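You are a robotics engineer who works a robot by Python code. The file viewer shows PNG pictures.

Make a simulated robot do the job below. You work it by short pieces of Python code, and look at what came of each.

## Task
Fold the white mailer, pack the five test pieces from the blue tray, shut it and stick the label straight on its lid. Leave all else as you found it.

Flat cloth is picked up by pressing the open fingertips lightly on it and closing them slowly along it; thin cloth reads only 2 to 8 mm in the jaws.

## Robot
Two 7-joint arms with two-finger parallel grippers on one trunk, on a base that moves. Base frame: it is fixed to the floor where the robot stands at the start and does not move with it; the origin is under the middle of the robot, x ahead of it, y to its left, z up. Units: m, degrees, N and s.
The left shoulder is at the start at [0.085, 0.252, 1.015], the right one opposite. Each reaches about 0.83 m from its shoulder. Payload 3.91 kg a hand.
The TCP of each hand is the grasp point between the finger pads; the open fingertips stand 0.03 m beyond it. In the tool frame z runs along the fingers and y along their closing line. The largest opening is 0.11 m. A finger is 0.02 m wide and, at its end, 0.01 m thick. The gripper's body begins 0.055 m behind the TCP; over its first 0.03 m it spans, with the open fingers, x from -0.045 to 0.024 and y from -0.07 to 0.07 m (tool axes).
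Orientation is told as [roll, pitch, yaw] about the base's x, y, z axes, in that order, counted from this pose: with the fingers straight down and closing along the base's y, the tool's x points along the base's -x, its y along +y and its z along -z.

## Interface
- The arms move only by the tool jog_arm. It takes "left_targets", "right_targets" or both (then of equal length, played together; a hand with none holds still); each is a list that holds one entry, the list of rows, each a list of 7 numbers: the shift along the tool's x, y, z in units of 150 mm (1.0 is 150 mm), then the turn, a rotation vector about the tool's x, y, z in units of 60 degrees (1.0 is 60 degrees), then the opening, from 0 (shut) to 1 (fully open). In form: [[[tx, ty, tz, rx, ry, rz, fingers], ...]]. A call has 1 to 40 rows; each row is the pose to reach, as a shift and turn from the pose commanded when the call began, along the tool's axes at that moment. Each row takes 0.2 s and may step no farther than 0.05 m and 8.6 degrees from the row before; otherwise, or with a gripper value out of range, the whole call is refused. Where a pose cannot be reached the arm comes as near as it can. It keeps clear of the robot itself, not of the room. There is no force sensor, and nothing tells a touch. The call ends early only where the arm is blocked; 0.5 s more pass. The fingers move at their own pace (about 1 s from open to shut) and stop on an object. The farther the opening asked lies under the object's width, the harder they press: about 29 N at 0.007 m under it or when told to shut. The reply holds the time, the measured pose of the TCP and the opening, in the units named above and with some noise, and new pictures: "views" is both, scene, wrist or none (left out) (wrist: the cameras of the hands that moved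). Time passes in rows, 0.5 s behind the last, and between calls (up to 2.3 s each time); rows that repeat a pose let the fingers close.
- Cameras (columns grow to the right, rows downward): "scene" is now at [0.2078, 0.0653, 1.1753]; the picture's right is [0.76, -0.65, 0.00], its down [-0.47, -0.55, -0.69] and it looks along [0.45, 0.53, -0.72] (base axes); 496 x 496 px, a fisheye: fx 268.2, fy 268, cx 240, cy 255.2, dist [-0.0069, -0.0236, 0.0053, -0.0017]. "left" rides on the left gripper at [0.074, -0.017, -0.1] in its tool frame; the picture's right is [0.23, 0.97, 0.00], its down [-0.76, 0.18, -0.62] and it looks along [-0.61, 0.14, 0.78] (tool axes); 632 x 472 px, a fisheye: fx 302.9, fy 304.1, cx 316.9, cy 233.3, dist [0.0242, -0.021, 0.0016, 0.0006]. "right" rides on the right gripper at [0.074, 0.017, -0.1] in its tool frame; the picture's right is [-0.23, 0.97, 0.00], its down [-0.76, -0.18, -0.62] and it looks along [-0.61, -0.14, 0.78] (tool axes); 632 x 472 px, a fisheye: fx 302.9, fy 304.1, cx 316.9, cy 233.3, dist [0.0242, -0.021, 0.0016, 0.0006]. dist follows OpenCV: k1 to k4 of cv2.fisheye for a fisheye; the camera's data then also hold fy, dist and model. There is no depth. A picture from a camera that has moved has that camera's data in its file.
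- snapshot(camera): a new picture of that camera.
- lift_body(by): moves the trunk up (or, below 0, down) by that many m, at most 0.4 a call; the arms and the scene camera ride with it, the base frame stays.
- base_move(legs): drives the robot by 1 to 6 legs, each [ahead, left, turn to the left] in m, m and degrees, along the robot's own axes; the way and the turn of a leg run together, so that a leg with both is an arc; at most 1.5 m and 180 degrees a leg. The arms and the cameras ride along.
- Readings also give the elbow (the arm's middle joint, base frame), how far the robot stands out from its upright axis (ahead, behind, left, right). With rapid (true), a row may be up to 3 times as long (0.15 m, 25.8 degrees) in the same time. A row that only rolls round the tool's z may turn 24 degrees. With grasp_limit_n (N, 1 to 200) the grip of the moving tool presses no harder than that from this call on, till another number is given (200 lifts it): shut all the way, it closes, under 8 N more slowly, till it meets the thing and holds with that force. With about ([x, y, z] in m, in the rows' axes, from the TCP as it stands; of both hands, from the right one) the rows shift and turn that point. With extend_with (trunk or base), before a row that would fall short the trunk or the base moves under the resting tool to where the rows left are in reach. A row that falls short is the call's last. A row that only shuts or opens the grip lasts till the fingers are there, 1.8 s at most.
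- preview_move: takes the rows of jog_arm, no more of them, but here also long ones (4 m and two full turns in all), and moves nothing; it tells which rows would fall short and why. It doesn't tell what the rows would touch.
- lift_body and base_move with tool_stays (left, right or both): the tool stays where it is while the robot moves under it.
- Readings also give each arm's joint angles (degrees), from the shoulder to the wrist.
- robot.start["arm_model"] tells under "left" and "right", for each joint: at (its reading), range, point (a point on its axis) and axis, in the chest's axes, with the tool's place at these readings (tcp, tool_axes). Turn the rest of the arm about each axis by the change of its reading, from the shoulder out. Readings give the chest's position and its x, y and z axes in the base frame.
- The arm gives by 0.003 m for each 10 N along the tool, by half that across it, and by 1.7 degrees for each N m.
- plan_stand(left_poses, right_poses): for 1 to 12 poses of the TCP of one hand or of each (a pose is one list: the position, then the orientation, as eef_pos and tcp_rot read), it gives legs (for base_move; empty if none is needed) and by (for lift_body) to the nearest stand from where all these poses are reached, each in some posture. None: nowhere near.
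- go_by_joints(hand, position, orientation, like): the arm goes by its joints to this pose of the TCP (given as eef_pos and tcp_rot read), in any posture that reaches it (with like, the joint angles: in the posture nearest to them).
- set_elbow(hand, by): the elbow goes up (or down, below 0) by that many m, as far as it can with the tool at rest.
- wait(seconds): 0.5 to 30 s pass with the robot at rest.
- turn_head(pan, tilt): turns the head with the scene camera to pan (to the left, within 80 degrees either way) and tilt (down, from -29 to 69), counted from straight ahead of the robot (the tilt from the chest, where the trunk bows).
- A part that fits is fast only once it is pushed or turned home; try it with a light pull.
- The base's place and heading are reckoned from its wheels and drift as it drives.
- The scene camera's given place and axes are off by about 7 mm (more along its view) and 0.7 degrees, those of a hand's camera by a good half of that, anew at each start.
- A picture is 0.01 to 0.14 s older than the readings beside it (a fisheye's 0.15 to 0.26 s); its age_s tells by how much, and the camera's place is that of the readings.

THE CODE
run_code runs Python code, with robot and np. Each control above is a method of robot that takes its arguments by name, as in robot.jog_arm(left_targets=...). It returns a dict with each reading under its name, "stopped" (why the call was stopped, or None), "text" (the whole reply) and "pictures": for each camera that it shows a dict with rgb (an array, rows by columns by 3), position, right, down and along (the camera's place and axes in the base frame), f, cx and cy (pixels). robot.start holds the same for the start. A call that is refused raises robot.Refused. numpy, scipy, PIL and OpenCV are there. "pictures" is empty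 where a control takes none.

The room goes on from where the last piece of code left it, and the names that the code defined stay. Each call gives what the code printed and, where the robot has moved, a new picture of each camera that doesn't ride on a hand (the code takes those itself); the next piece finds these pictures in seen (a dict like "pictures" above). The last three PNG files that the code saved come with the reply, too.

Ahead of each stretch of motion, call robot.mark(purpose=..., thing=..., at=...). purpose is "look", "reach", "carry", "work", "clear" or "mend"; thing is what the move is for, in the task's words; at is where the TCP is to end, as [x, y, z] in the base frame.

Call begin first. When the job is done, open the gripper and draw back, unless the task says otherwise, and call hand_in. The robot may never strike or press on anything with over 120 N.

Request:
begin()

```text
The code runs in /workdir/runs/start0.
t: 0.0
left_eef_pos: [0.3064, 0.4024, 1.0414]
left_tcp_rot: [-0.1, -0.1, 0.1]
left_width: 0.11
left_joint angles: [62.2, 116.8, 2.5, 126.1, 128.4, -99.3, 33.4]
left_elbow: [0.0409, 0.5498, 1.1633]
right_eef_pos: [0.3645, 0.0249, 0.9894]
right_tcp_rot: [0.0, 0.0, 0.1]
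right_width: 0.11
right_joint angles: [133.3, 6.4, -68.5, 107.7, -74.6, 108.4, -74.6]
right_elbow: [0.4139, -0.2609, 1.076]
trunk travel left (down, up): [-0.275, 0.239]
robot x, y, heading: [0.0009, 0.0039, 0.1]
stands out: [0.479, 0.319, 0.629, 0.33]
chest position: [0.0681, -0.0006, 1.0268]
chest axes: [[0.82, 0.0, -0.5723], [0.0, 1.0, 0.0], [0.5723, 0.0, 0.82]]
head pan, tilt: [49.5, 46.3]
at 0 s; pictures: scene
```

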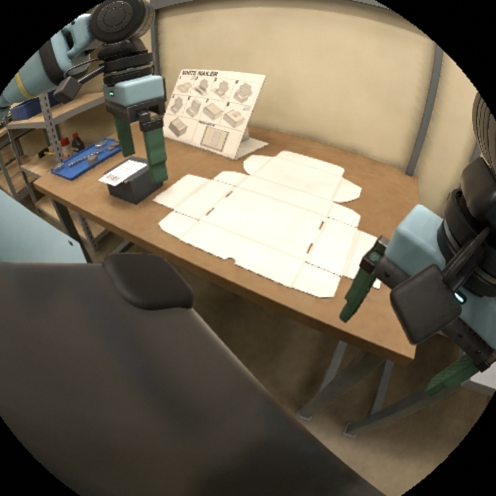

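```python
import json, cv2
from PIL import Image
print(robot.start.keys())
for k,v in robot.start.items():
    if k not in ('pictures',): print(k, v)
P={}
for c in ['scene','left','right']:
    r=robot.snapshot(camera=c)
    p=r['pictures'][c]
    P[c]=p
    print(c,{k:v for k,v in p.items() if k!='rgb'})
    im=Image.fromarray(p['rgb']); im=im.resize((im.width*2,im.height*2),Image.LANCZOS); im.save(f'{c}.png')
print([a for a in dir(robot) if not a.startswith('_')])
```

```text
dict_keys(['stopped', 'text', 't', 'left_eef_pos', 'left_tcp_rot', 'left_width', 'left_joint angles', 'left_elbow', 'right_eef_pos', 'right_tcp_rot', 'right_width', 'right_joint angles', 'right_elbow', 'trunk travel left (down, up)', 'robot x, y, heading', 'stands out', 'chest position', 'chest axes', 'head pan, tilt', 'pictures', 'arm_model'])
stopped None
text t: 0.0
left_eef_pos: [0.3064, 0.4024, 1.0414]
left_tcp_rot: [-0.1, -0.1, 0.1]
left_width: 0.11
left_joint angles: [62.2, 116.8, 2.5, 126.1, 128.4, -99.3, 33.4]
left_elbow: [0.0409, 0.5498, 1.1633]
right_eef_pos: [0.3645, 0.0249, 0.9894]
right_tcp_rot: [0.0, 0.0, 0.1]
right_width: 0.11
right_joint angles: [133.3, 6.4, -68.5, 107.7, -74.6, 108.4, -74.6]
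right_elbow: [0.4139, -0.2609, 1.076]
trunk travel left (down, up): [-0.275, 0.239]
robot x, y, heading: [0.0009, 0.0039, 0.1]
stands out: [0.479, 0.319, 0.629, 0.33]
chest position: [0.0681, -0.0006, 1.0268]
chest axes: [[0.82, 0.0, -0.5723], [0.0, 1.0, 0.0], [0.5723, 0.0, 0.82]]
head pan, tilt: [49.5, 46.3]
t 0.0
left_eef_pos [0.3064, 0.4024, 1.0414]
left_tcp_rot [-0.1, -0.1, 0.1]
left_width 0.11
left_joint angles [62.2, 116.8, 2.5, 126.1, 128.4, -99.3, 33.4]
left_elbow [0.0409, 0.5498, 1.1633]
right_eef_pos [0.3645, 0.0249, 0.9894]
right_tcp_rot [0.0, 0.0, 0.1]
right_width 0.11
right_joint angles [133.3, 6.4, -68.5, 107.7, -74.6, 108.4, -74.6]
right_elbow [0.4139, -0.2609, 1.076]
trunk travel left (down, up) [-0.275, 0.239]
robot x, y, heading [0.0009, 0.0039, 0.1]
stands out [0.479, 0.319, 0.629, 0.33]
chest position [0.0681, -0.0006, 1.0268]
chest axes [[0.82, 0.0, -0.5723], [0.0, 1.0, 0.0], [0.5723, 0.0, 0.82]]
head pan, tilt [49.5, 46.3]
arm_model {'left': {'at': [62.15, 116.79, 2.52, 126.06, 128.41, -99.25, 33.37], 'range': [[-66.0, 170.0], [-23.0, 147.0], [-147.0, 147.0], [2.0, 144.0], [-164.0, 164.0], [-115.0, 115.0], [-172.0, 172.0]], 'point': [[0.02, 0.182, 0.0], [0.02, 0.252, 0.0], [-0.0198, 0.3411, 0.021], [-0.0997, 0.5485, 0.0971], [-0.0443, 0.5166, 0.1776], [0.0776, 0.4035, 0.304], [0.1092, 0.4035, 0.2589]], 'axis': [[0.0, -1.0, 0.0], [0.4671, 0.0, 0.8842], [0.3985, -0.8927, -0.2105], [0.8091, 0.4503, -0.3777], [-0.5838, 0.5414, -0.605], [-0.4494, -0.8361, -0.3146], [-0.5735, 0.0, 0.8192]], 'slides': [False, False, False, False, False, False, False], 'tcp': [0.1866, 0.4035, 0.1484], 'tool_axes': [[-0.8192, -0.0017, -0.5735], [-0.0014, 1.0, -0.001], [0.5735, 0.0, -0.8192]]}, 'right': {'at': [133.27, 6.37, -68.55, 107.67, -74.59, 108.37, -74.63], 'range': [[-66.0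, 170.0], [-23.0, 147.0], [-147.0, 147.0], [2.0, 144.0], [-164.0, 164.0], [-115.0, 115.0], [-172.0, 172.0]], 'point': [[0.02, -0.182, 0.0], [0.02, -0.252, 0.0], [0.0922, -0.2631, 0.068], [0.2556, -0.2612, 0.2368], [0.2366, -0.166, 0.2706], [0.1558, 0.0252, 0.2945], [0.1873, 0.0252, 0.2494]], 'axis': [[0.0, -1.0, 0.0], [0.6855, 0.0, -0.7281], [0.7236, -0.111, 0.6812], [-0.6675, -0.3635, 0.6498], [-0.3868, 0.915, 0.1145], [-0.7907, -0.2652, -0.5518], [0.5723, 0.0, -0.8201]], 'slides': [False, False, False, False, False, False, False], 'tcp': [0.2646, 0.0252, 0.1387], 'tool_axes': [[-0.8201, -0.0001, -0.5723], [-0.0001, 1.0, -0.0001], [0.5723, 0.0, -0.8201]]}}
scene {'position': array([0.2078, 0.0653, 1.1753]), 'right': array([ 0.76  , -0.6499,  0.    ]), 'down': array([-0.4696, -0.5491, -0.6914]), 'along': array([ 0.4493,  0.5254, -0.7225]), 'f': 268.2, 'cx': 240.0, 'cy': 255.2, 'fy': 268.0, 'dist': array([-0.0069, -0.0236,  0.0053, -0.0017]), 'model': 'fisheye', 'age_s': 0.202}
left {'position': array([0.2324, 0.3852, 1.1433]), 'right': array([-2.294e-01,  9.734e-01, -6.000e-04]), 'down': array([0.7598, 0.1795, 0.6249]), 'along': array([ 0.6083,  0.1429, -0.7807]), 'f': 302.9, 'cx': 316.9, 'cy': 233.3, 'fy': 304.1, 'dist': array([ 0.0242, -0.021 ,  0.0016,  0.0006]), 'model': 'fisheye', 'age_s': 0.245}
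right {'position': array([0.2912, 0.0403, 1.0884]), 'right': array([2.280e-01, 9.737e-01, 1.000e-04]), 'down': array([ 0.7616, -0.1784,  0.623 ]), 'along': array([ 0.6066, -0.142 , -0.7822]), 'f': 302.9, 'cx': 316.9, 'cy': 233.3, 'fy': 304.1, 'dist': array([ 0.0242, -0.021 ,  0.0016,  0.0006]), 'model': 'fisheye', 'age_s': 0.188}
['Refused', 'start']
at 0 s; pictures: scene.png, left.png, right.png
```

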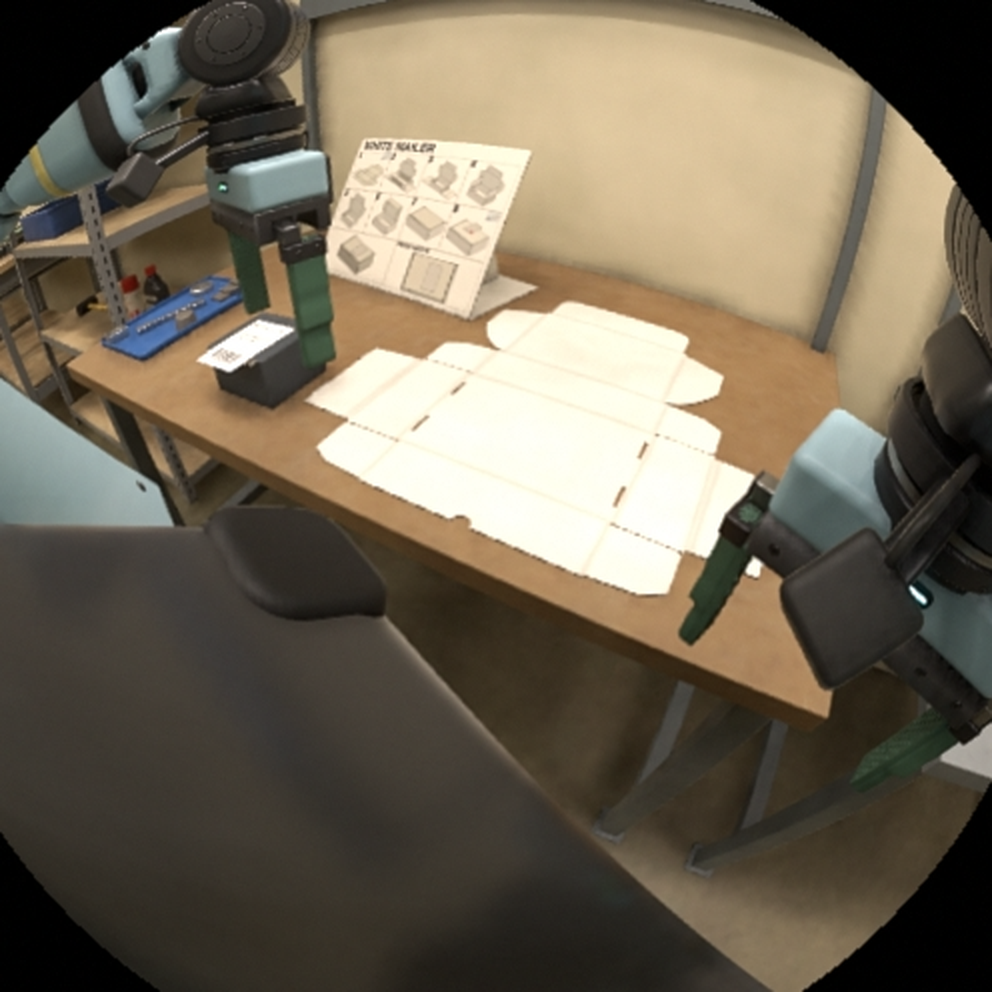

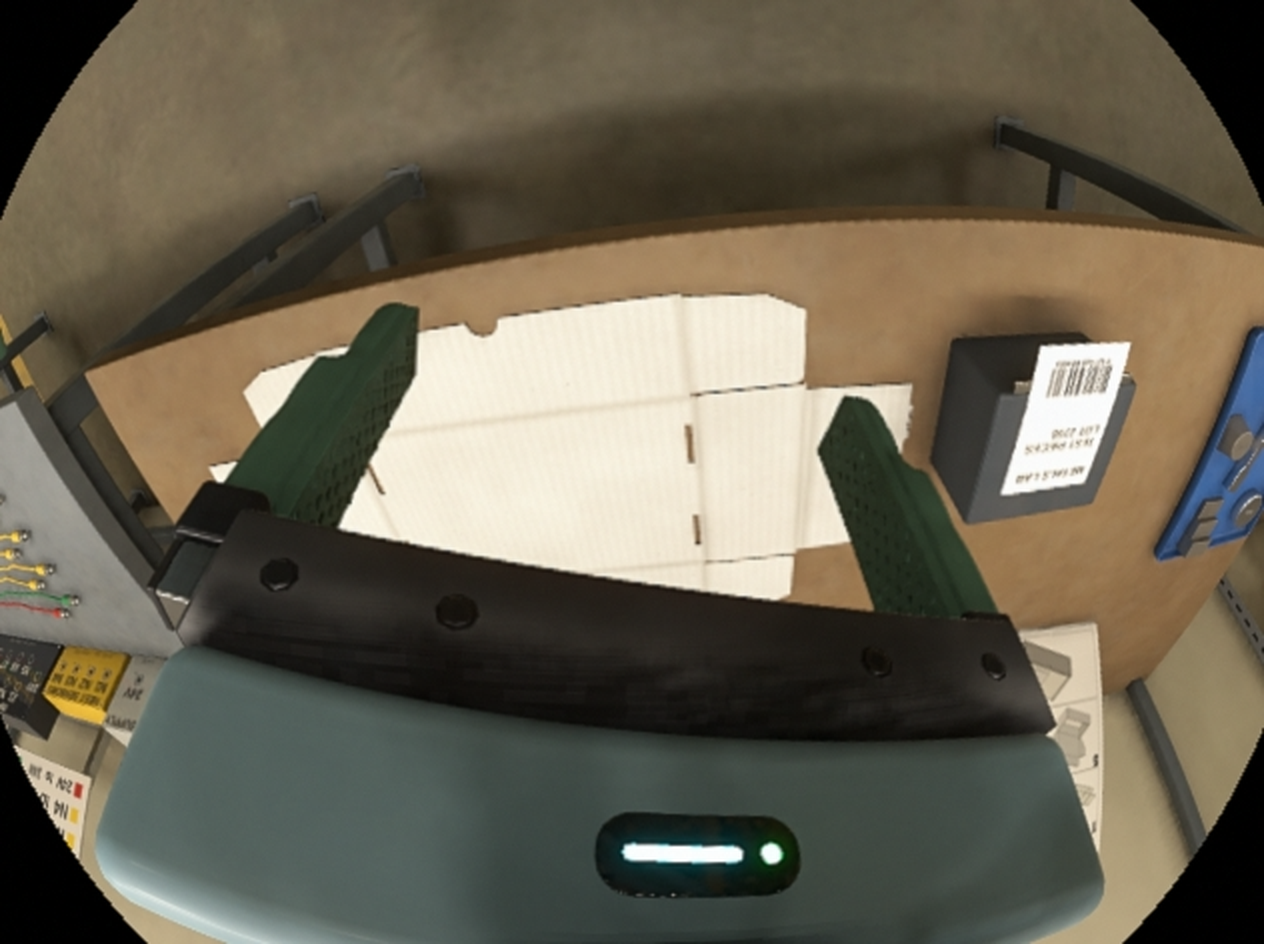

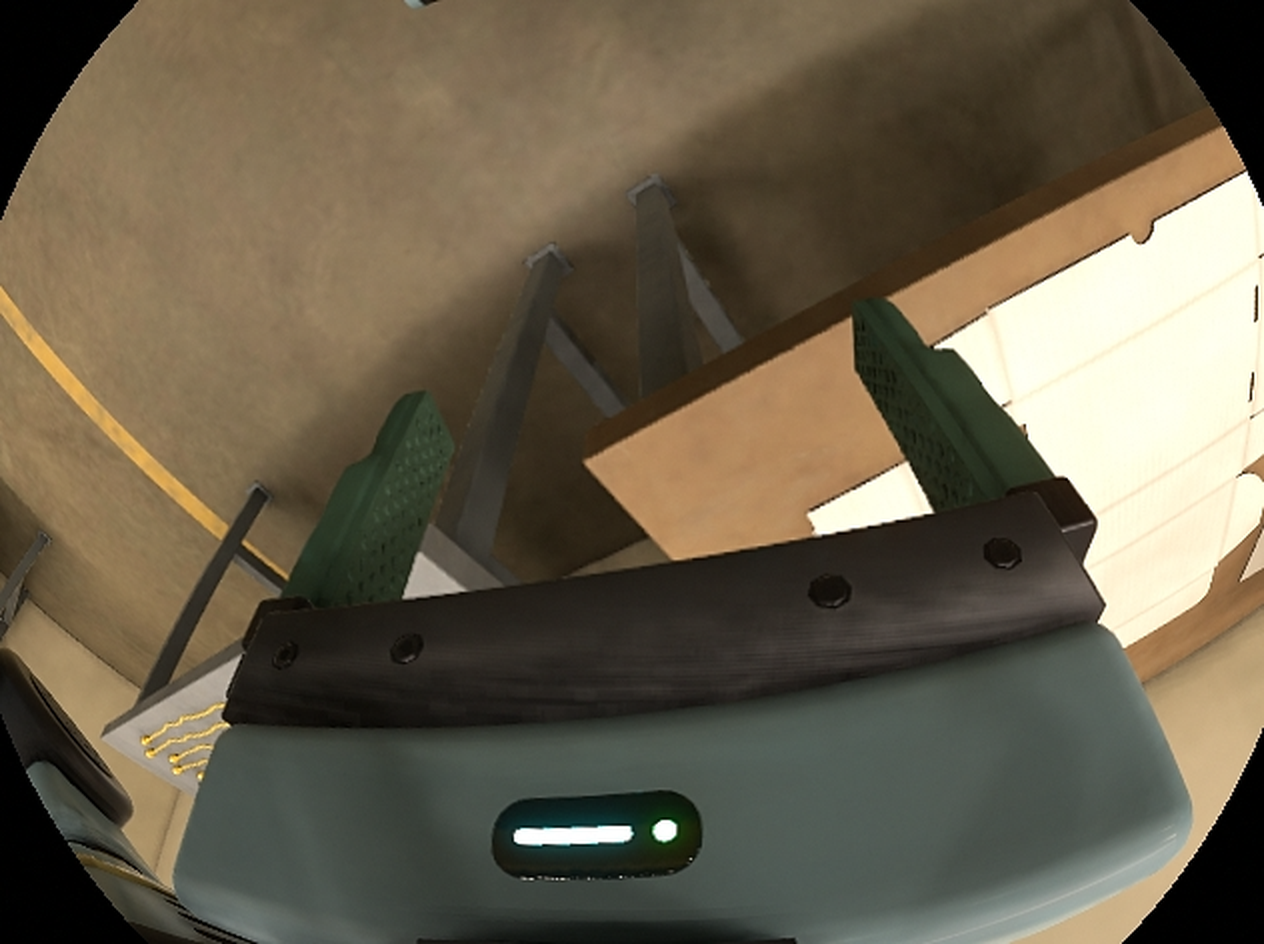

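```python
from scipy.spatial.transform import Rotation as Rot
from scipy.optimize import least_squares
np.set_printoptions(precision=4,suppress=True,linewidth=160)
def ray(p,uv):
    uv=np.atleast_2d(np.array(uv,float))
    x=(uv[:,0]-p['cx'])/p['f']; y=(uv[:,1]-p['cy'])/p['fy']
    td=np.hypot(x,y); th=td.copy(); k=p['dist']
    for i in range(15):
        t2=th*th
        f=th*(1+k[0]*t2+k[1]*t2**2+k[2]*t2**3+k[3]*t2**4)-td
        df=1+3*k[0]*t2+5*k[1]*t2**2+7*k[2]*t2**3+9*k[3]*t2**4
        th=th-f/df
    s=np.sin(th)/np.maximum(td,1e-9)
    R=camR(p)
    return np.stack([x*s,y*s,np.cos(th)],1)@R.T
def camR(p):
    M=np.stack([p['right'],p['down'],p['along']],1)
    U,S,Vt=np.linalg.svd(M); return U@Vt
def proj(p,X):
    X=np.atleast_2d(np.array(X,float)); d=(X-p['position'])@camR(p)
    r=np.hypot(d[:,0],d[:,1]); th=np.arctan2(r,d[:,2]); k=p['dist']; t2=th*th
    td=th*(1+k[0]*t2+k[1]*t2**2+k[2]*t2**3+k[3]*t2**4)
    td=np.where(th>1.6,th,td)
    s=td/np.maximum(r,1e-9)
    return np.stack([p['cx']+p['f']*d[:,0]*s,p['cy']+p['fy']*d[:,1]*s],1)
def onz(p,uv,z):
    d=ray(p,uv); t=(z-p['position'][2])/d[:,2]
    return p['position']+d*t[:,None]
def tri(obs):
    A=np.zeros((3,3));b=np.zeros(3)
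    for p,uv in obs:
        d=ray(p,uv)[0]; M=np.eye(3)-np.outer(d,d); A+=M; b+=M@p['position']
    X=np.linalg.solve(A,b)
    return X,[np.round(proj(p,X)[0]-np.array(uv),1) for p,uv in obs]
h=lambda u,v,s=2:((u+0.5)/s-0.5,(v+0.5)/s-0.5)
print(tri([(P['scene'],h(461,519)),(P['left'],h(482,328)),(P['right'],h(1143,235))]))
print(tri([(P['scene'],h(420,423)),(P['left'],h(689,443)),(P['right'],h(1255,302))]))
print(tri([(P['scene'],h(459,387)),(P['left'],h(696,529)),(P['right'],h(1251,386))]))
print('corner',tri([(P['scene'],h(828,716)),(P['left'],h(86,371)),(P['right'],h(585,461))]))
def crop(p,box,s,name):
    im=Image.fromarray(p['rgb']).crop(box); im=im.resize((im.width*s,im.height*s),Image.BICUBIC); im.save(name)
crop(P['scene'],(155,60,275,165),9,'a.png')
crop(P['scene'],(40,125,180,210),8,'b.png')
```

```text
(array([0.4122, 0.33  , 0.8047]), [array([0.8, 3.9]), array([0.5, 1.5]), array([4.2, 1.8])])
(array([0.4714, 0.4813, 0.8013]), [array([-0.3,  3.1]), array([0.2, 1.5]), array([2.3, 2.3])])
(array([0.5521, 0.511 , 0.8014]), [array([-0.5,  2.8]), array([0.1, 1.7]), array([1.7, 2. ])])
corner (array([ 0.5022, -0.0345,  0.8044]), [array([1.1, 2.2]), array([-0.1, -0. ]), array([3.9, 0.6])])
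at 0 s; pictures: a.png, b.png
```

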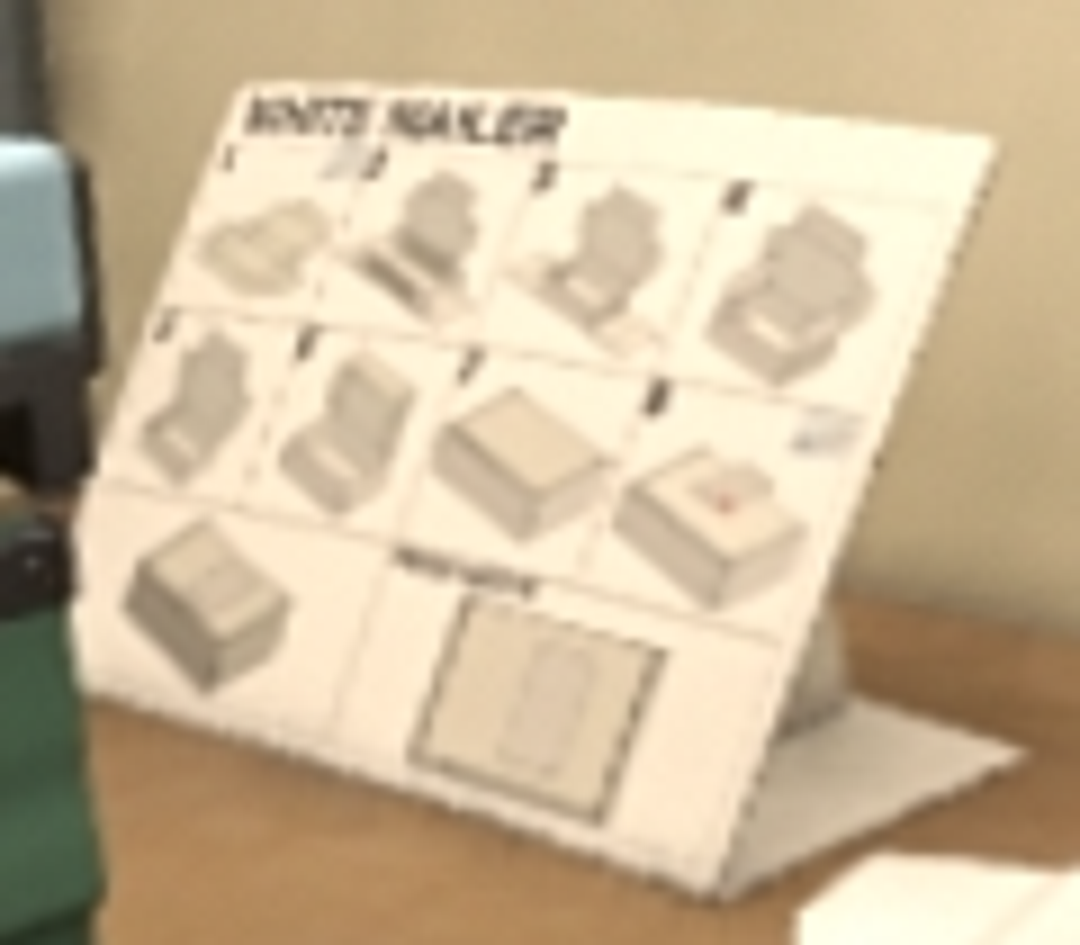

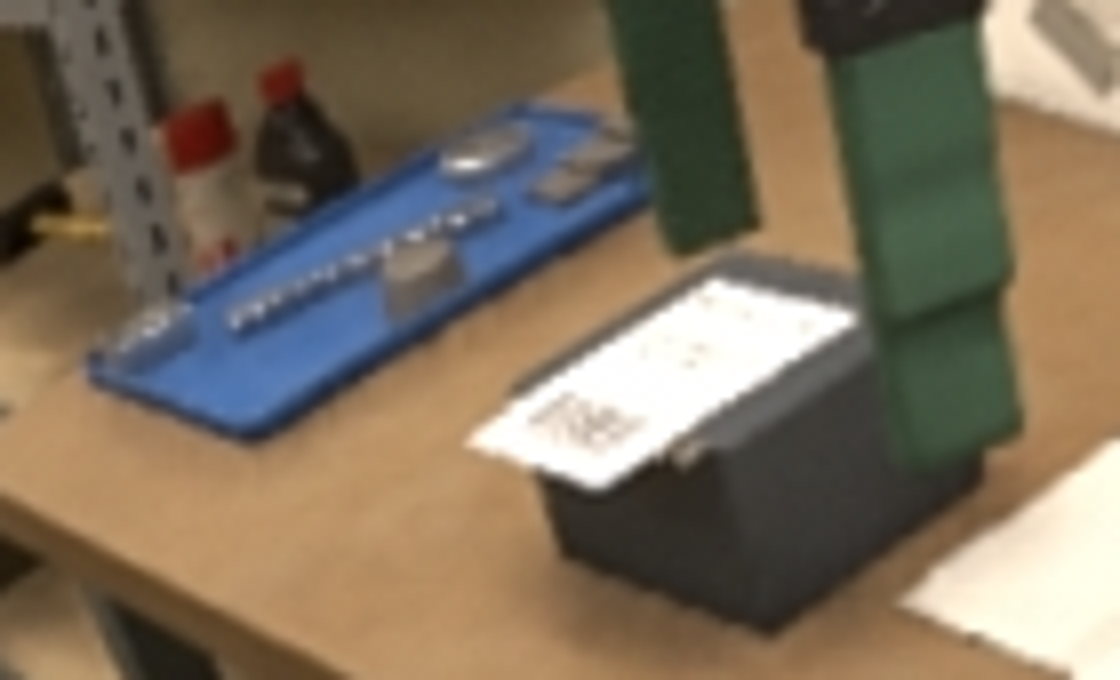

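```python
def ortho(p,z,x0,x1,y0,y1,res=0.001,T=None,grid=0.05,name=None,gain=None):
    # image: up = +x, left = +y (in frame T: 4x4 frame->base)
    xs=np.arange(x1,x0,-res); ys=np.arange(y1,y0,-res)
    X,Y=np.meshgrid(xs,ys,indexing='ij')
    W=np.stack([X.ravel(),Y.ravel(),np.full(X.size,z)],1)
    if T is not None: W=W@T[:3,:3].T+T[:3,3]
    uv=proj(p,W).astype(np.float32)
    img=cv2.remap(p['rgb'],uv[:,0].reshape(X.shape),uv[:,1].reshape(X.shape),cv2.INTER_CUBIC)
    if gain is not None:
        img=np.clip((img.astype(float)-gain[0])*255/(gain[1]-gain[0]),0,255).astype(np.uint8)
    img=np.ascontiguousarray(img)
    if grid:
        for gx in np.arange(np.ceil(x0/grid)*grid,x1,grid):
            r=int(round((x1-gx)/res)); cv2.line(img,(0,r),(10,r),(255,0,0),1); cv2.putText(img,f'{gx:.2f}',(12,r+4),0,0.4,(255,0,0),1)
            for gy in np.arange(np.ceil(y0/grid)*grid,y1,grid):
                c=int(round((y1-gy)/res)); cv2.drawMarker(img,(c,r),(0,0,255),cv2.MARKER_CROSS,5,1)
        for gy in np.arange(np.ceil(y0/grid)*grid,y1,grid):
            c=int(round((y1-gy)/res)); cv2.line(img,(c,0),(c,10),(255,0,0),1); cv2.putText(img,f'{gy:.2f}',(c-14,22),0,0.4,(255,0,0),1)
    if name: Image.fromarray(img).save(name)
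    return img
ortho(P['scene'],0.803,0.1,1.15,-0.1,1.2,name='a.png');
ortho(P['left'],0.803,0.1,1.15,-0.1,1.2,name='b.png');
```

```text
at 0 s; pictures: a.png, b.png
```

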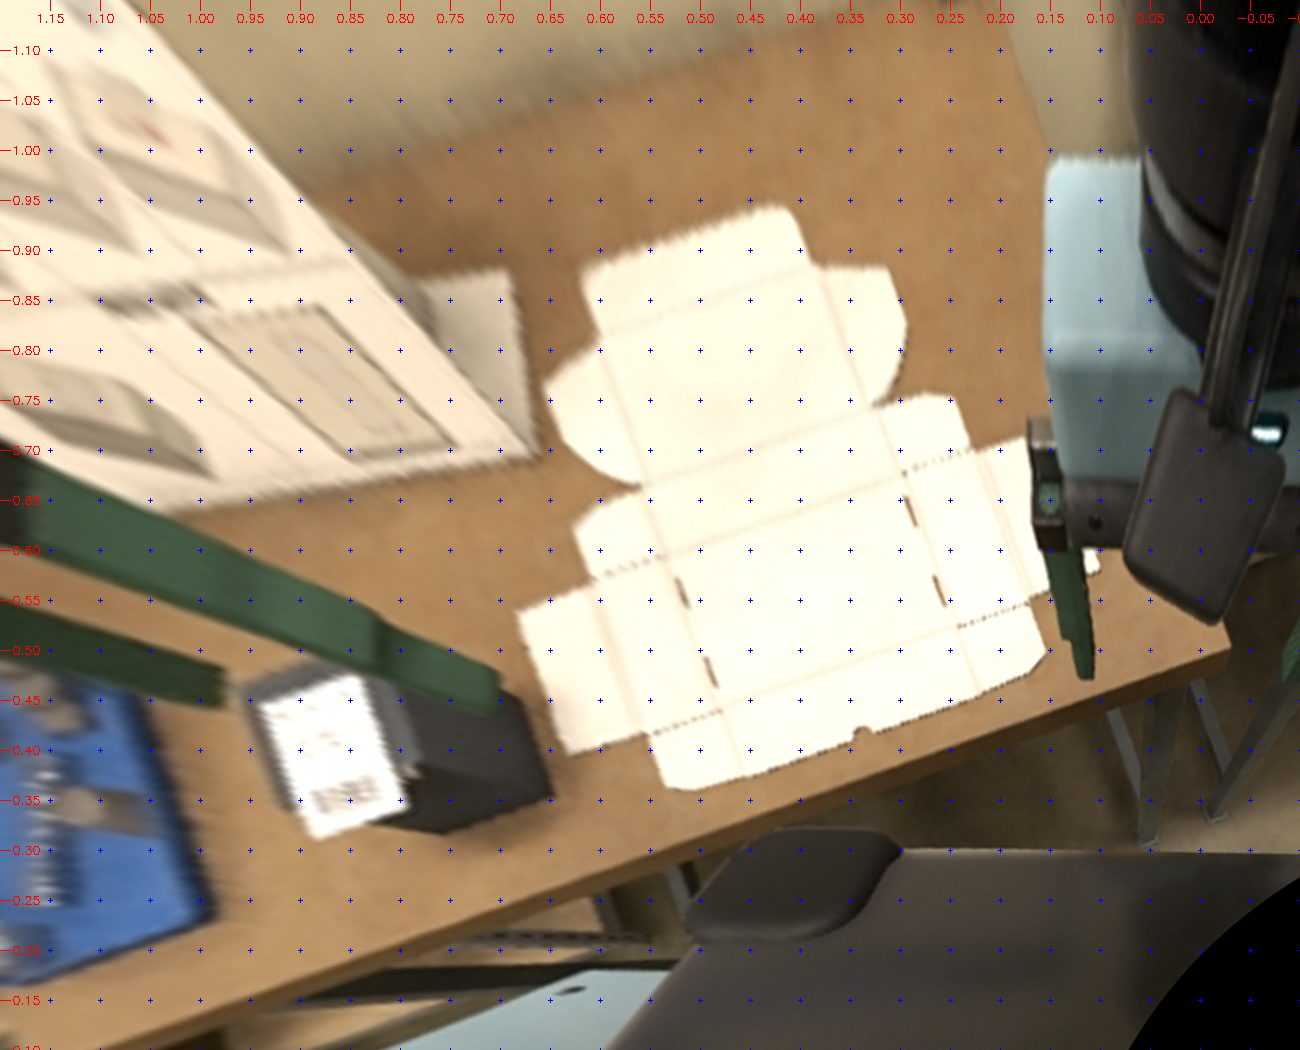

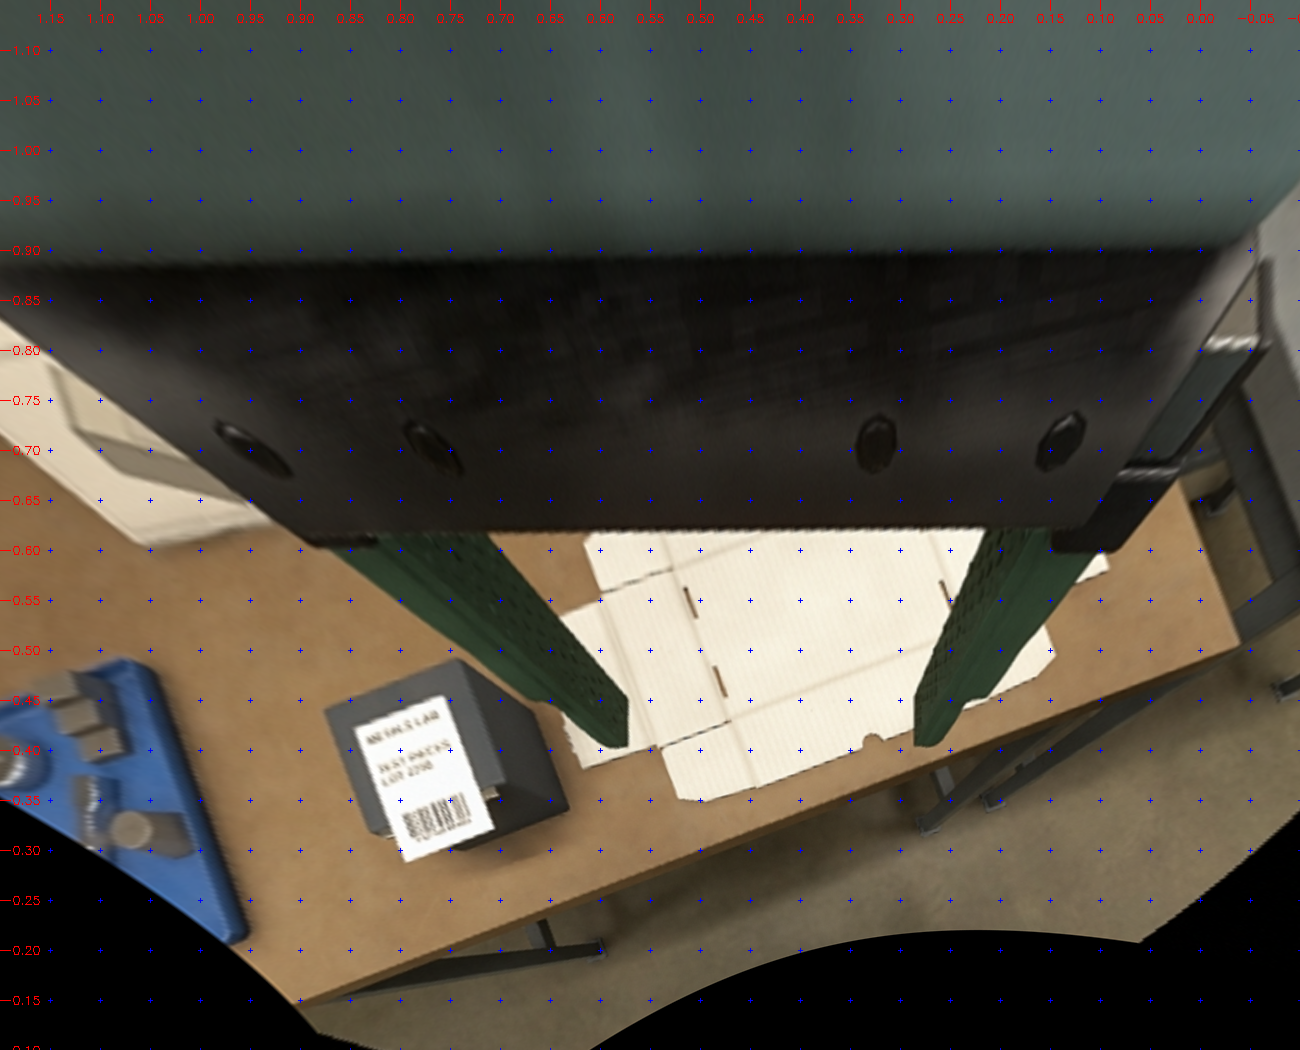

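```python
AM=robot.start['arm_model']
def fk_chest(side,q,full=False):
    m=AM[side]; R=np.eye(3); t=np.zeros(3); pts=[];axs=[]
    for i in range(7):
        a=np.array(m['axis'][i]); a/=np.linalg.norm(a); p=np.array(m['point'][i])
        pts.append(R@p+t); axs.append(R@a)
        Ri=Rot.from_rotvec(a*np.radians(q[i]-m['at'][i])).as_matrix()
        t=t+R@(p-Ri@p); R=R@Ri
    T0=np.array(m['tool_axes']).T
    out=(R@np.array(m['tcp'])+t,R@T0)
    return out+(np.array(pts),np.array(axs)) if full else out
R0=np.diag([-1.,1,-1])
def rpy2R(rpy): return Rot.from_euler('xyz',rpy,degrees=True).as_matrix()@R0
def R2rpy(R): return Rot.from_matrix(R@R0.T).as_euler('xyz',degrees=True)
st=robot.start
Rc=np.array(st['chest axes']).T; pc=np.array(st['chest position'])
for s in ['left','right']:
    p,R=fk_chest(s,st[s+'_joint angles']); print(Rc@p+pc,R2rpy(Rc@R))
    print(fk_chest(s,[0]*7,True))
print(np.array(AM['left']['tool_axes']))
# stand query
def tab(u,v,z): 
    a=np.radians(20); return [u*np.cos(a)-v*np.sin(a),u*np.sin(a)+v*np.cos(a),z]
L=[tab(0.65+dx,0.174+dy,0.835)+[0,0,20] for dx,dy in [(-0.15,0),(0.12,0.2),(0,0.3),(0,-0.05),(-0.15,0.2)]]
Rr=[tab(0.65+dx,0.174-dy,0.835)+[0,0,20] for dx,dy in [(-0.15,0),(0.12,0.2),(0,0.3),(0,-0.05),(-0.15,0.2)]]
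r=robot.plan_stand(left_poses=L,right_poses=Rr); print(r['text'])
```

```text
[0.3058 0.403  1.0417] [ 0.0577 -0.0605  0.1113]
(array([ 0.0201,  0.2519, -0.83  ]), array([[-1.    ,  0.0001, -0.0001],
       [ 0.0001,  1.    , -0.0001],
       [ 0.0001, -0.0001, -1.    ]]), array([[ 0.02  ,  0.182 ,  0.    ],
       [ 0.02  ,  0.252 ,  0.    ],
       [ 0.02  ,  0.252 , -0.0998],
       [ 0.05  ,  0.252 , -0.3328],
       [ 0.02  ,  0.252 , -0.4311],
       [ 0.02  ,  0.2519, -0.64  ],
       [ 0.0201,  0.2519, -0.6951]]), array([[ 0.    , -1.    ,  0.    ],
       [ 1.    ,  0.    ,  0.0001],
       [-0.    ,  0.0001,  1.    ],
       [-0.    , -1.    ,  0.    ],
       [-0.    ,  0.0001,  1.    ],
       [-0.    , -1.    ,  0.0001],
       [ 0.0001,  0.0001,  1.    ]]))
[0.3645 0.0244 0.9895] [ 0.0212 -0.0603 -0.0213]
(array([ 0.0201, -0.252 , -0.8301]), array([[-1.    ,  0.    ,  0.0001],
       [ 0.0001,  1.    , -0.0001],
       [-0.0001, -0.0001, -1.    ]]), array([[ 0.02  , -0.182 ,  0.    ],
       [ 0.02  , -0.252 ,  0.    ],
       [ 0.02  , -0.252 , -0.0998],
       [ 0.05  , -0.252 , -0.3328],
       [ 0.0201, -0.252 , -0.4311],
       [ 0.0201, -0.252 , -0.6401],
       [ 0.0201, -0.252 , -0.6951]]), array([[ 0.    , -1.    ,  0.    ],
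       [-1.    ,  0.    , -0.0001],
       [ 0.    , -0.0001, -1.    ],
       [-0.0001, -1.    ,  0.0001],
       [-0.    , -0.0001, -1.    ],
       [ 0.    , -1.    ,  0.0001],
       [ 0.0001, -0.0001, -1.    ]]))
[[-0.8192 -0.0017 -0.5735]
 [-0.0014  1.     -0.001 ]
 [ 0.5735  0.     -0.8192]]
legs: [[0.225, 0.075, 0.0], [0.0, 0.0, 30.0]]
by: 0.1
at 0 s; pictures: scene
```

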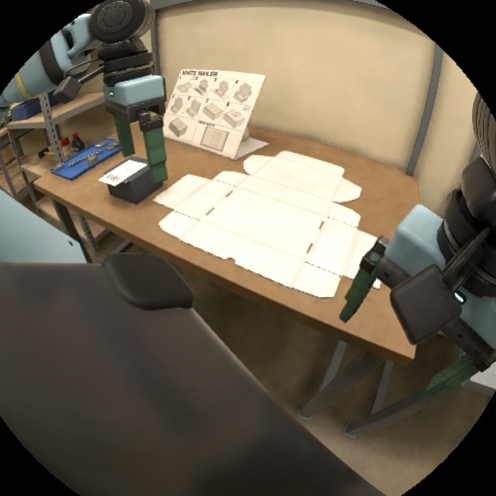

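```python
LIM=np.array(AM['left']['range'])
def Rx(a): return Rot.from_euler('x',a,degrees=True).as_matrix()
def Ry(a): return Rot.from_euler('y',a,degrees=True).as_matrix()
def Rz(a): return Rot.from_euler('z',a,degrees=True).as_matrix()
def ik_all(side,p,R,n=72):
    # p,R in chest frame ; returns list of (q,elbow)
    sg=1 if side=='left' else -1
    S=np.array([0.02,0.252*sg,0]); W=p-0.19*R[:,2]; d=W-S; D=np.linalg.norm(d)
    E0=np.array([0.03,0,-0.3328]); F0=np.array([-0.03,0,-0.3072])
    l1=np.linalg.norm(E0); l2=np.linalg.norm(F0)
    c=(D*D-l1*l1-l2*l2)/(2*l1*l2)
    if abs(c)>1: return []
    off=np.degrees(np.arctan2(0.03,0.3328)+np.arctan2(0.03,0.3072))
    q4=np.degrees(np.arccos(c))+off
    if not(LIM[3,0]<=q4<=LIM[3,1]): return []
    R4=Ry(-q4); w0=E0+R4@F0
    Ra=Rot.align_vectors([d/D],[w0/D])[0].as_matrix()
    out=[]
    for ps in np.linspace(0,2*np.pi,n,endpoint=False):
        Rs=Rot.from_rotvec(d/D*ps).as_matrix()@Ra
        a,b,c3=Rot.from_matrix(Rs).as_euler('YXZ',degrees=True)
        Rw=(Rs@R4).T@R@R0.T
        e,f,g=Rot.from_matrix(Rw).as_euler('ZYZ',degrees=True)
        wr=lambda x:(x+180)%360-180
        for (a_,b_,c_) in [(a,b,c3),(wr(a+180),wr(180-b),wr(c3+180))]:
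            for (e_,f_,g_) in [(e,f,g),(wr(e+180),-f,wr(g+180))]:
                q=np.array([-a_,b_*sg,c_*sg,q4,e_*sg,-f_,g_*sg])
                out.append((q,S+Rs@E0))
    return out
def margin(q): return np.min(np.minimum(q-LIM[:,0],LIM[:,1]-q))
def ik_best(side,p,R,pc,Rc):
    sol=ik_all(side,Rc.T@(np.array(p)-pc),Rc.T@R)
    if not sol: return None
    q,e=max(sol,key=lambda s:margin(s[0])); return margin(q),np.round(q),Rc@e+pc
for s in ['left','right']:
    p,R=fk_chest(s,st[s+'_joint angles'])
    sol=ik_all(s,p,R,360); q,e=min(sol,key=lambda x:np.abs(x[0]-st[s+'_joint angles']).max()); print(q)
tests={'down c':([0,0.0,0.835],[0,0,0]),'down front':([-0.16,0.05,0.835],[0,0,0]),'down bear':([0.12,0.2,0.835],[0,0,0]),'down side':([0,0.3,0.835],[0,0,0]),
'side45':([0,0.3,0.835],[-45,0,0]),'side70':([0,0.3,0.85],[-70,0,0]),'front45':([-0.17,0.05,0.835],[0,-45,0]),'lidtop':([0.08,0.1,1.05],[-60,0,0]),'lidfwd':([0.2,0.1,0.9],[0,-45,0])}
for dist in [0.44,0.50]:
  for dz in [0,0.1,0.2]:
    print('dist',dist,'dz',dz)
    for k,(p,o) in tests.items():
        r=ik_best('left',np.array(p)+[dist,0,0],rpy2R(o),pc+[0,0,dz],Rc)
        print('   ',k,None if r is None else (round(r[0]),r[1],np.round(r[2],2)))
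```

```text
[ 62.1573 116.3986   2.7778 126.0851 128.2556 -99.6475  33.6588]
[133.2109   6.3627 -68.4173 107.6882 -74.6704 108.4997 -74.5745]
dist 0.44 dz 0
    down c (34, array([ 136.,   14., -100.,  106.,   98.,  -80.,   90.]), array([0.41, 0.3 , 1.07]))
    down front (5, array([ 110.,   17.,  -76.,  139.,   87., -107.,  120.]), array([0.4 , 0.32, 0.94]))
    down bear (32, array([ 135.,   38., -102.,   95.,   97.,  -83.,   55.]), array([0.36, 0.43, 1.06]))
    down side (21, array([127.,  66., -91., 123.,  91., -91.,  57.]), array([0.25, 0.54, 1.02]))
    side45 (31, array([ 56.,  65., -14., 113., 110., -84.,  32.]), array([0.17, 0.55, 0.89]))
    side70 (35, array([ 45.,  59.,  -4., 106., 128., -80.,  19.]), array([0.14, 0.54, 0.85]))
    front45 None
    lidtop (43, array([113.,  42., -50., 101., 119., -71.,  59.]), array([0.34, 0.46, 0.98]))
    lidfwd (38, array([131.,  29., -94., 102.,  51., -77.,  80.]), array([0.39, 0.39, 1.04]))
dist 0.44 dz 0.1
    down c (37, array([ 122.,   14., -102.,  103.,   84.,  -78.,   91.]), array([0.41, 0.3 , 1.09]))
    down front (8, array([  95.,   20.,  -86.,  136.,   66., -105.,  112.]), array([0.37, 0.34, 0.96]))
    down bear (39, array([ 123.,   37., -103.,   92.,   88.,  -76.,   56.]), array([0.37, 0.43, 1.1 ]))
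    down side (23, array([ 99.,  64., -76., 121.,  75., -88.,  56.]), array([0.24, 0.54, 1.05]))
    side45 (36, array([ 47.,  60., -16., 108., 102., -78.,  22.]), array([0.15, 0.53, 0.95]))
    side70 (37, array([ 42.,  58., -14.,  98., 127., -77.,   4.]), array([0.14, 0.53, 0.94]))
    front45 None
    lidtop (39, array([ 91.,  38., -38., 105., 105., -75.,  55.]), array([0.33, 0.44, 0.98]))
    lidfwd (43, array([ 124.,   27., -103.,  101.,   40.,  -69.,   88.]), array([0.39, 0.38, 1.11]))
dist 0.44 dz 0.2
    down c (35, array([ 107.,   12., -102.,   95.,   71.,  -76.,   87.]), array([0.4 , 0.29, 1.11]))
    down front (17, array([ 84.,  23., -93., 127.,  48., -98., 102.]), array([0.32, 0.36, 1.  ]))
    down bear (43, array([108.,  34., -98.,  84.,  77., -72.,  53.]), array([0.36, 0.41, 1.13]))
    down side (32, array([ 78.,  58., -67., 112.,  62., -83.,  51.]), array([0.23, 0.52, 1.08]))
    side45 (47, array([ 51.,  60., -36.,  97., 105., -65.,   8.]), array([0.16, 0.53, 1.05]))
    side70 (39, array([ 44.,  52., -24.,  83., 125., -76., -10.]), array([0.15, 0.5 , 1.01]))
    front45 (13, array([-12.,  -7., -41., 131., -54., -53.,  31.]), array([-0.14,  0.19,  0.97]))
    lidtop (40, array([ 76.,  35., -33., 104.,  97., -75.,  45.]), array([0.29, 0.43, 1.02]))
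    lidfwd (48, array([106.,  26., -95.,  93.,  25., -67.,  85.]), array([0.38, 0.37, 1.11]))
dist 0.5 dz 0
    down c (34, array([ 135.,   12., -101.,   93.,  100.,  -81.,   79.]), array([0.41, 0.29, 1.07]))
    down front (14, array([117.,  22., -81., 130.,  88., -99., 107.]), array([0.4 , 0.35, 0.98]))
    down bear (34, array([ 136.,   30., -107.,   77.,  102.,  -81.,   45.]), array([0.38, 0.39, 1.07]))
    down side (29, array([ 141.,   57., -109.,  110.,   96.,  -82.,   50.]), array([0.28, 0.52, 1.06]))
    side45 (41, array([101.,  70., -68., 100., 123., -71.,  22.]), array([0.22, 0.56, 0.97]))
    side70 (33, array([ 63.,  56., -19.,  93., 128., -82.,  17.]), array([0.2 , 0.52, 0.86]))
    front45 None
    lidtop (40, array([117.,  36., -54.,  85., 120., -75.,  50.]), array([0.37, 0.43, 0.99]))
    lidfwd (42, array([126.,  24., -89.,  87.,  50., -73.,  69.]), array([0.4 , 0.36, 1.02]))
dist 0.5 dz 0.1
    down c (35, array([ 122.,   12., -102.,   90.,   87.,  -78.,   79.]), array([0.42, 0.29, 1.09]))
    down front (16, array([105.,  23., -89., 128.,  71., -95., 103.]), array([0.38, 0.36, 1.01]))
    down bear (39, array([ 126.,   29., -108.,   75.,   95.,  -73.,   45.]), array([0.39, 0.39, 1.11]))
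    down side (37, array([ 125.,   56., -106.,  107.,   85.,  -75.,   51.]), array([0.29, 0.51, 1.11]))
    side45 (46, array([ 85.,  66., -63.,  95., 118., -65.,  13.]), array([0.22, 0.54, 1.02]))
    side70 (36, array([ 60.,  54., -28.,  85., 128., -79.,   2.]), array([0.19, 0.51, 0.94]))
    front45 (3, array([  1., -17., -45., 141., -50., -74.,  12.]), array([-0.07,  0.14,  0.84]))
    lidtop (45, array([104.,  38., -53.,  90., 115., -70.,  44.]), array([0.35, 0.44, 1.03]))
    lidfwd (47, array([117.,  24., -92.,  86.,  40., -67.,  74.]), array([0.4 , 0.36, 1.07]))
dist 0.5 dz 0.2
    down c (33, array([102.,  10., -92.,  82.,  68., -81.,  74.]), array([0.39, 0.28, 1.09]))
    down front (25, array([ 93.,  24., -95., 119.,  56., -89.,  97.]), array([0.35, 0.36, 1.05]))
    down bear (45, array([ 112.,   26., -102.,   66.,   86.,  -69.,   42.]), array([0.39, 0.37, 1.14]))
    down side (44, array([104.,  53., -95., 100.,  73., -71.,  50.]), array([0.29, 0.5 , 1.13]))
    side45 (51, array([ 71.,  57., -55.,  84., 112., -64.,   4.]), array([0.22, 0.52, 1.06]))
    side70 (36, array([ 60.,  48., -35.,  69., 127., -79., -12.]), array([0.21, 0.49, 1.01]))
    front45 (16, array([  5.,  -3., -41., 128., -45., -66.,  32.]), array([-0.06,  0.21,  0.92]))
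    lidtop (49, array([ 93.,  37., -53.,  88., 111., -66.,  35.]), array([0.33, 0.43, 1.08]))
    lidfwd (44, array([104.,  21., -89.,  78.,  28., -61.,  74.]), array([0.38, 0.34, 1.1 ]))
at 0 s; pictures: none, as the robot has not moved
```

```python
robot.mark(purpose="reach",thing="white mailer",at=[0.25,0.70,1.19])
r=robot.lift_body(by=0.14); print(r['text'])
```

```text
t: 2.3
left_eef_pos: [0.3073, 0.4043, 1.1814]
left_tcp_rot: [-0.1, -0.1, 0.1]
left_width: 0.11
left_joint angles: [43.8, 118.0, 8.5, 122.0, 127.8, -97.6, 32.2]
left_elbow: [0.0358, 0.5453, 1.3094]
right_eef_pos: [0.3637, 0.0256, 1.1282]
right_tcp_rot: [0.0, 0.2, -0.1]
right_width: 0.11
right_joint angles: [120.8, 5.5, -65.8, 103.2, -78.1, 112.6, -78.6]
right_elbow: [0.3904, -0.2555, 1.1951]
trunk travel left (down, up): [-0.415, 0.099]
robot x, y, heading: [0.0009, 0.0039, 0.1]
stands out: [0.453, 0.285, 0.624, 0.324]
chest position: [0.0428, -0.0, 1.1597]
chest axes: [[0.9031, -0.0001, -0.4295], [0.0, 1.0, -0.0001], [0.4295, 0.0001, 0.9031]]
head pan, tilt: [49.5, 46.3]
at 2 s; pictures: scene
```

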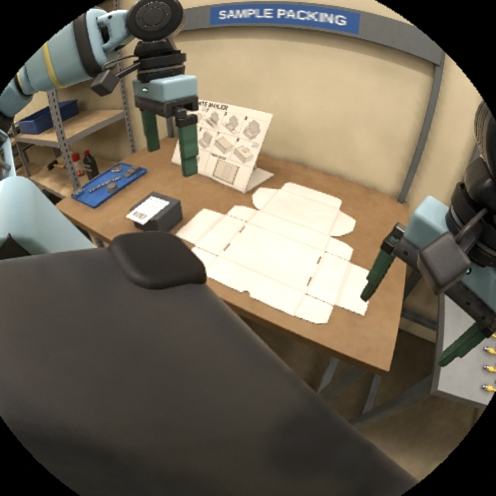

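```python
def snap(cams=('scene','left','right'),n=1):
    out={}
    for c in cams:
        acc=None
        for i in range(n):
            r=robot.snapshot(camera=c); p=r['pictures'][c]
            acc=p['rgb'].astype(float) if acc is None else acc+p['rgb']
        p=dict(p); p['rgb']=np.clip(acc/n+0.5,0,255).astype(np.uint8); out[c]=p
    return out
def show(p,name,s=2,box=None):
    im=Image.fromarray(p['rgb'])
    if box: im=im.crop(box)
    im.resize((int(im.width*s),int(im.height*s)),Image.BICUBIC).save(name)
P1=snap(n=3)
print(robot.snapshot(camera='scene')['text'])
robot.mark(purpose="reach",thing="white mailer",at=[0.27,0.71,1.18])
r=robot.base_move(legs=[[0.155,0.2,19.9]]); print(r['text'])
robot.mark(purpose="look",thing="white mailer",at=[0.27,0.71,1.18])
r=robot.turn_head(pan=0,tilt=35); print(r['text'])
P2=snap(n=3)
for c in P2: show(P2[c],c+'.png')
```

```text
taken
t: 5.0
left_eef_pos: [0.2698, 0.7056, 1.1823]
left_tcp_rot: [0.0, -0.1, 20.3]
left_width: 0.11
left_joint angles: [43.9, 118.0, 8.5, 122.0, 127.8, -97.6, 32.2]
left_elbow: [-0.0315, 0.7452, 1.313]
right_eef_pos: [0.4542, 0.3696, 1.1286]
right_tcp_rot: [-0.1, 0.1, 20.1]
right_width: 0.11
right_joint angles: [120.9, 5.5, -65.7, 103.3, -78.1, 112.6, -78.6]
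right_elbow: [0.5771, 0.1172, 1.1968]
trunk travel left (down, up): [-0.413, 0.101]
robot x, y, heading: [0.1213, 0.2207, 20.3]
stands out: [0.453, 0.285, 0.625, 0.323]
chest position: [0.1599, 0.2364, 1.159]
chest axes: [[0.8481, 0.3101, -0.4296], [-0.3435, 0.9391, -0.0003], [0.4033, 0.1479, 0.903]]
head pan, tilt: [49.5, 46.3]
t: 6.6
left_eef_pos: [0.2699, 0.7053, 1.1825]
left_tcp_rot: [0.0, -0.1, 20.3]
left_width: 0.11
left_joint angles: [43.9, 118.0, 8.5, 122.0, 127.8, -97.6, 32.2]
left_elbow: [-0.0315, 0.7452, 1.313]
right_eef_pos: [0.4543, 0.3695, 1.1287]
right_tcp_rot: [-0.1, 0.1, 20.1]
right_width: 0.11
right_joint angles: [120.9, 5.5, -65.7, 103.3, -78.1, 112.6, -78.6]
right_elbow: [0.5771, 0.1172, 1.1968]
trunk travel left (down, up): [-0.413, 0.101]
robot x, y, heading: [0.1214, 0.2209, 20.3]
stands out: [0.453, 0.285, 0.624, 0.324]
chest position: [0.16, 0.2362, 1.159]
chest axes: [[0.8481, 0.3103, -0.4295], [-0.3436, 0.9391, 0.0], [0.4033, 0.1476, 0.9031]]
head pan, tilt: [0.0, 35.1]
at 7 s; pictures: scene, scene.png, left.png, right.png
```

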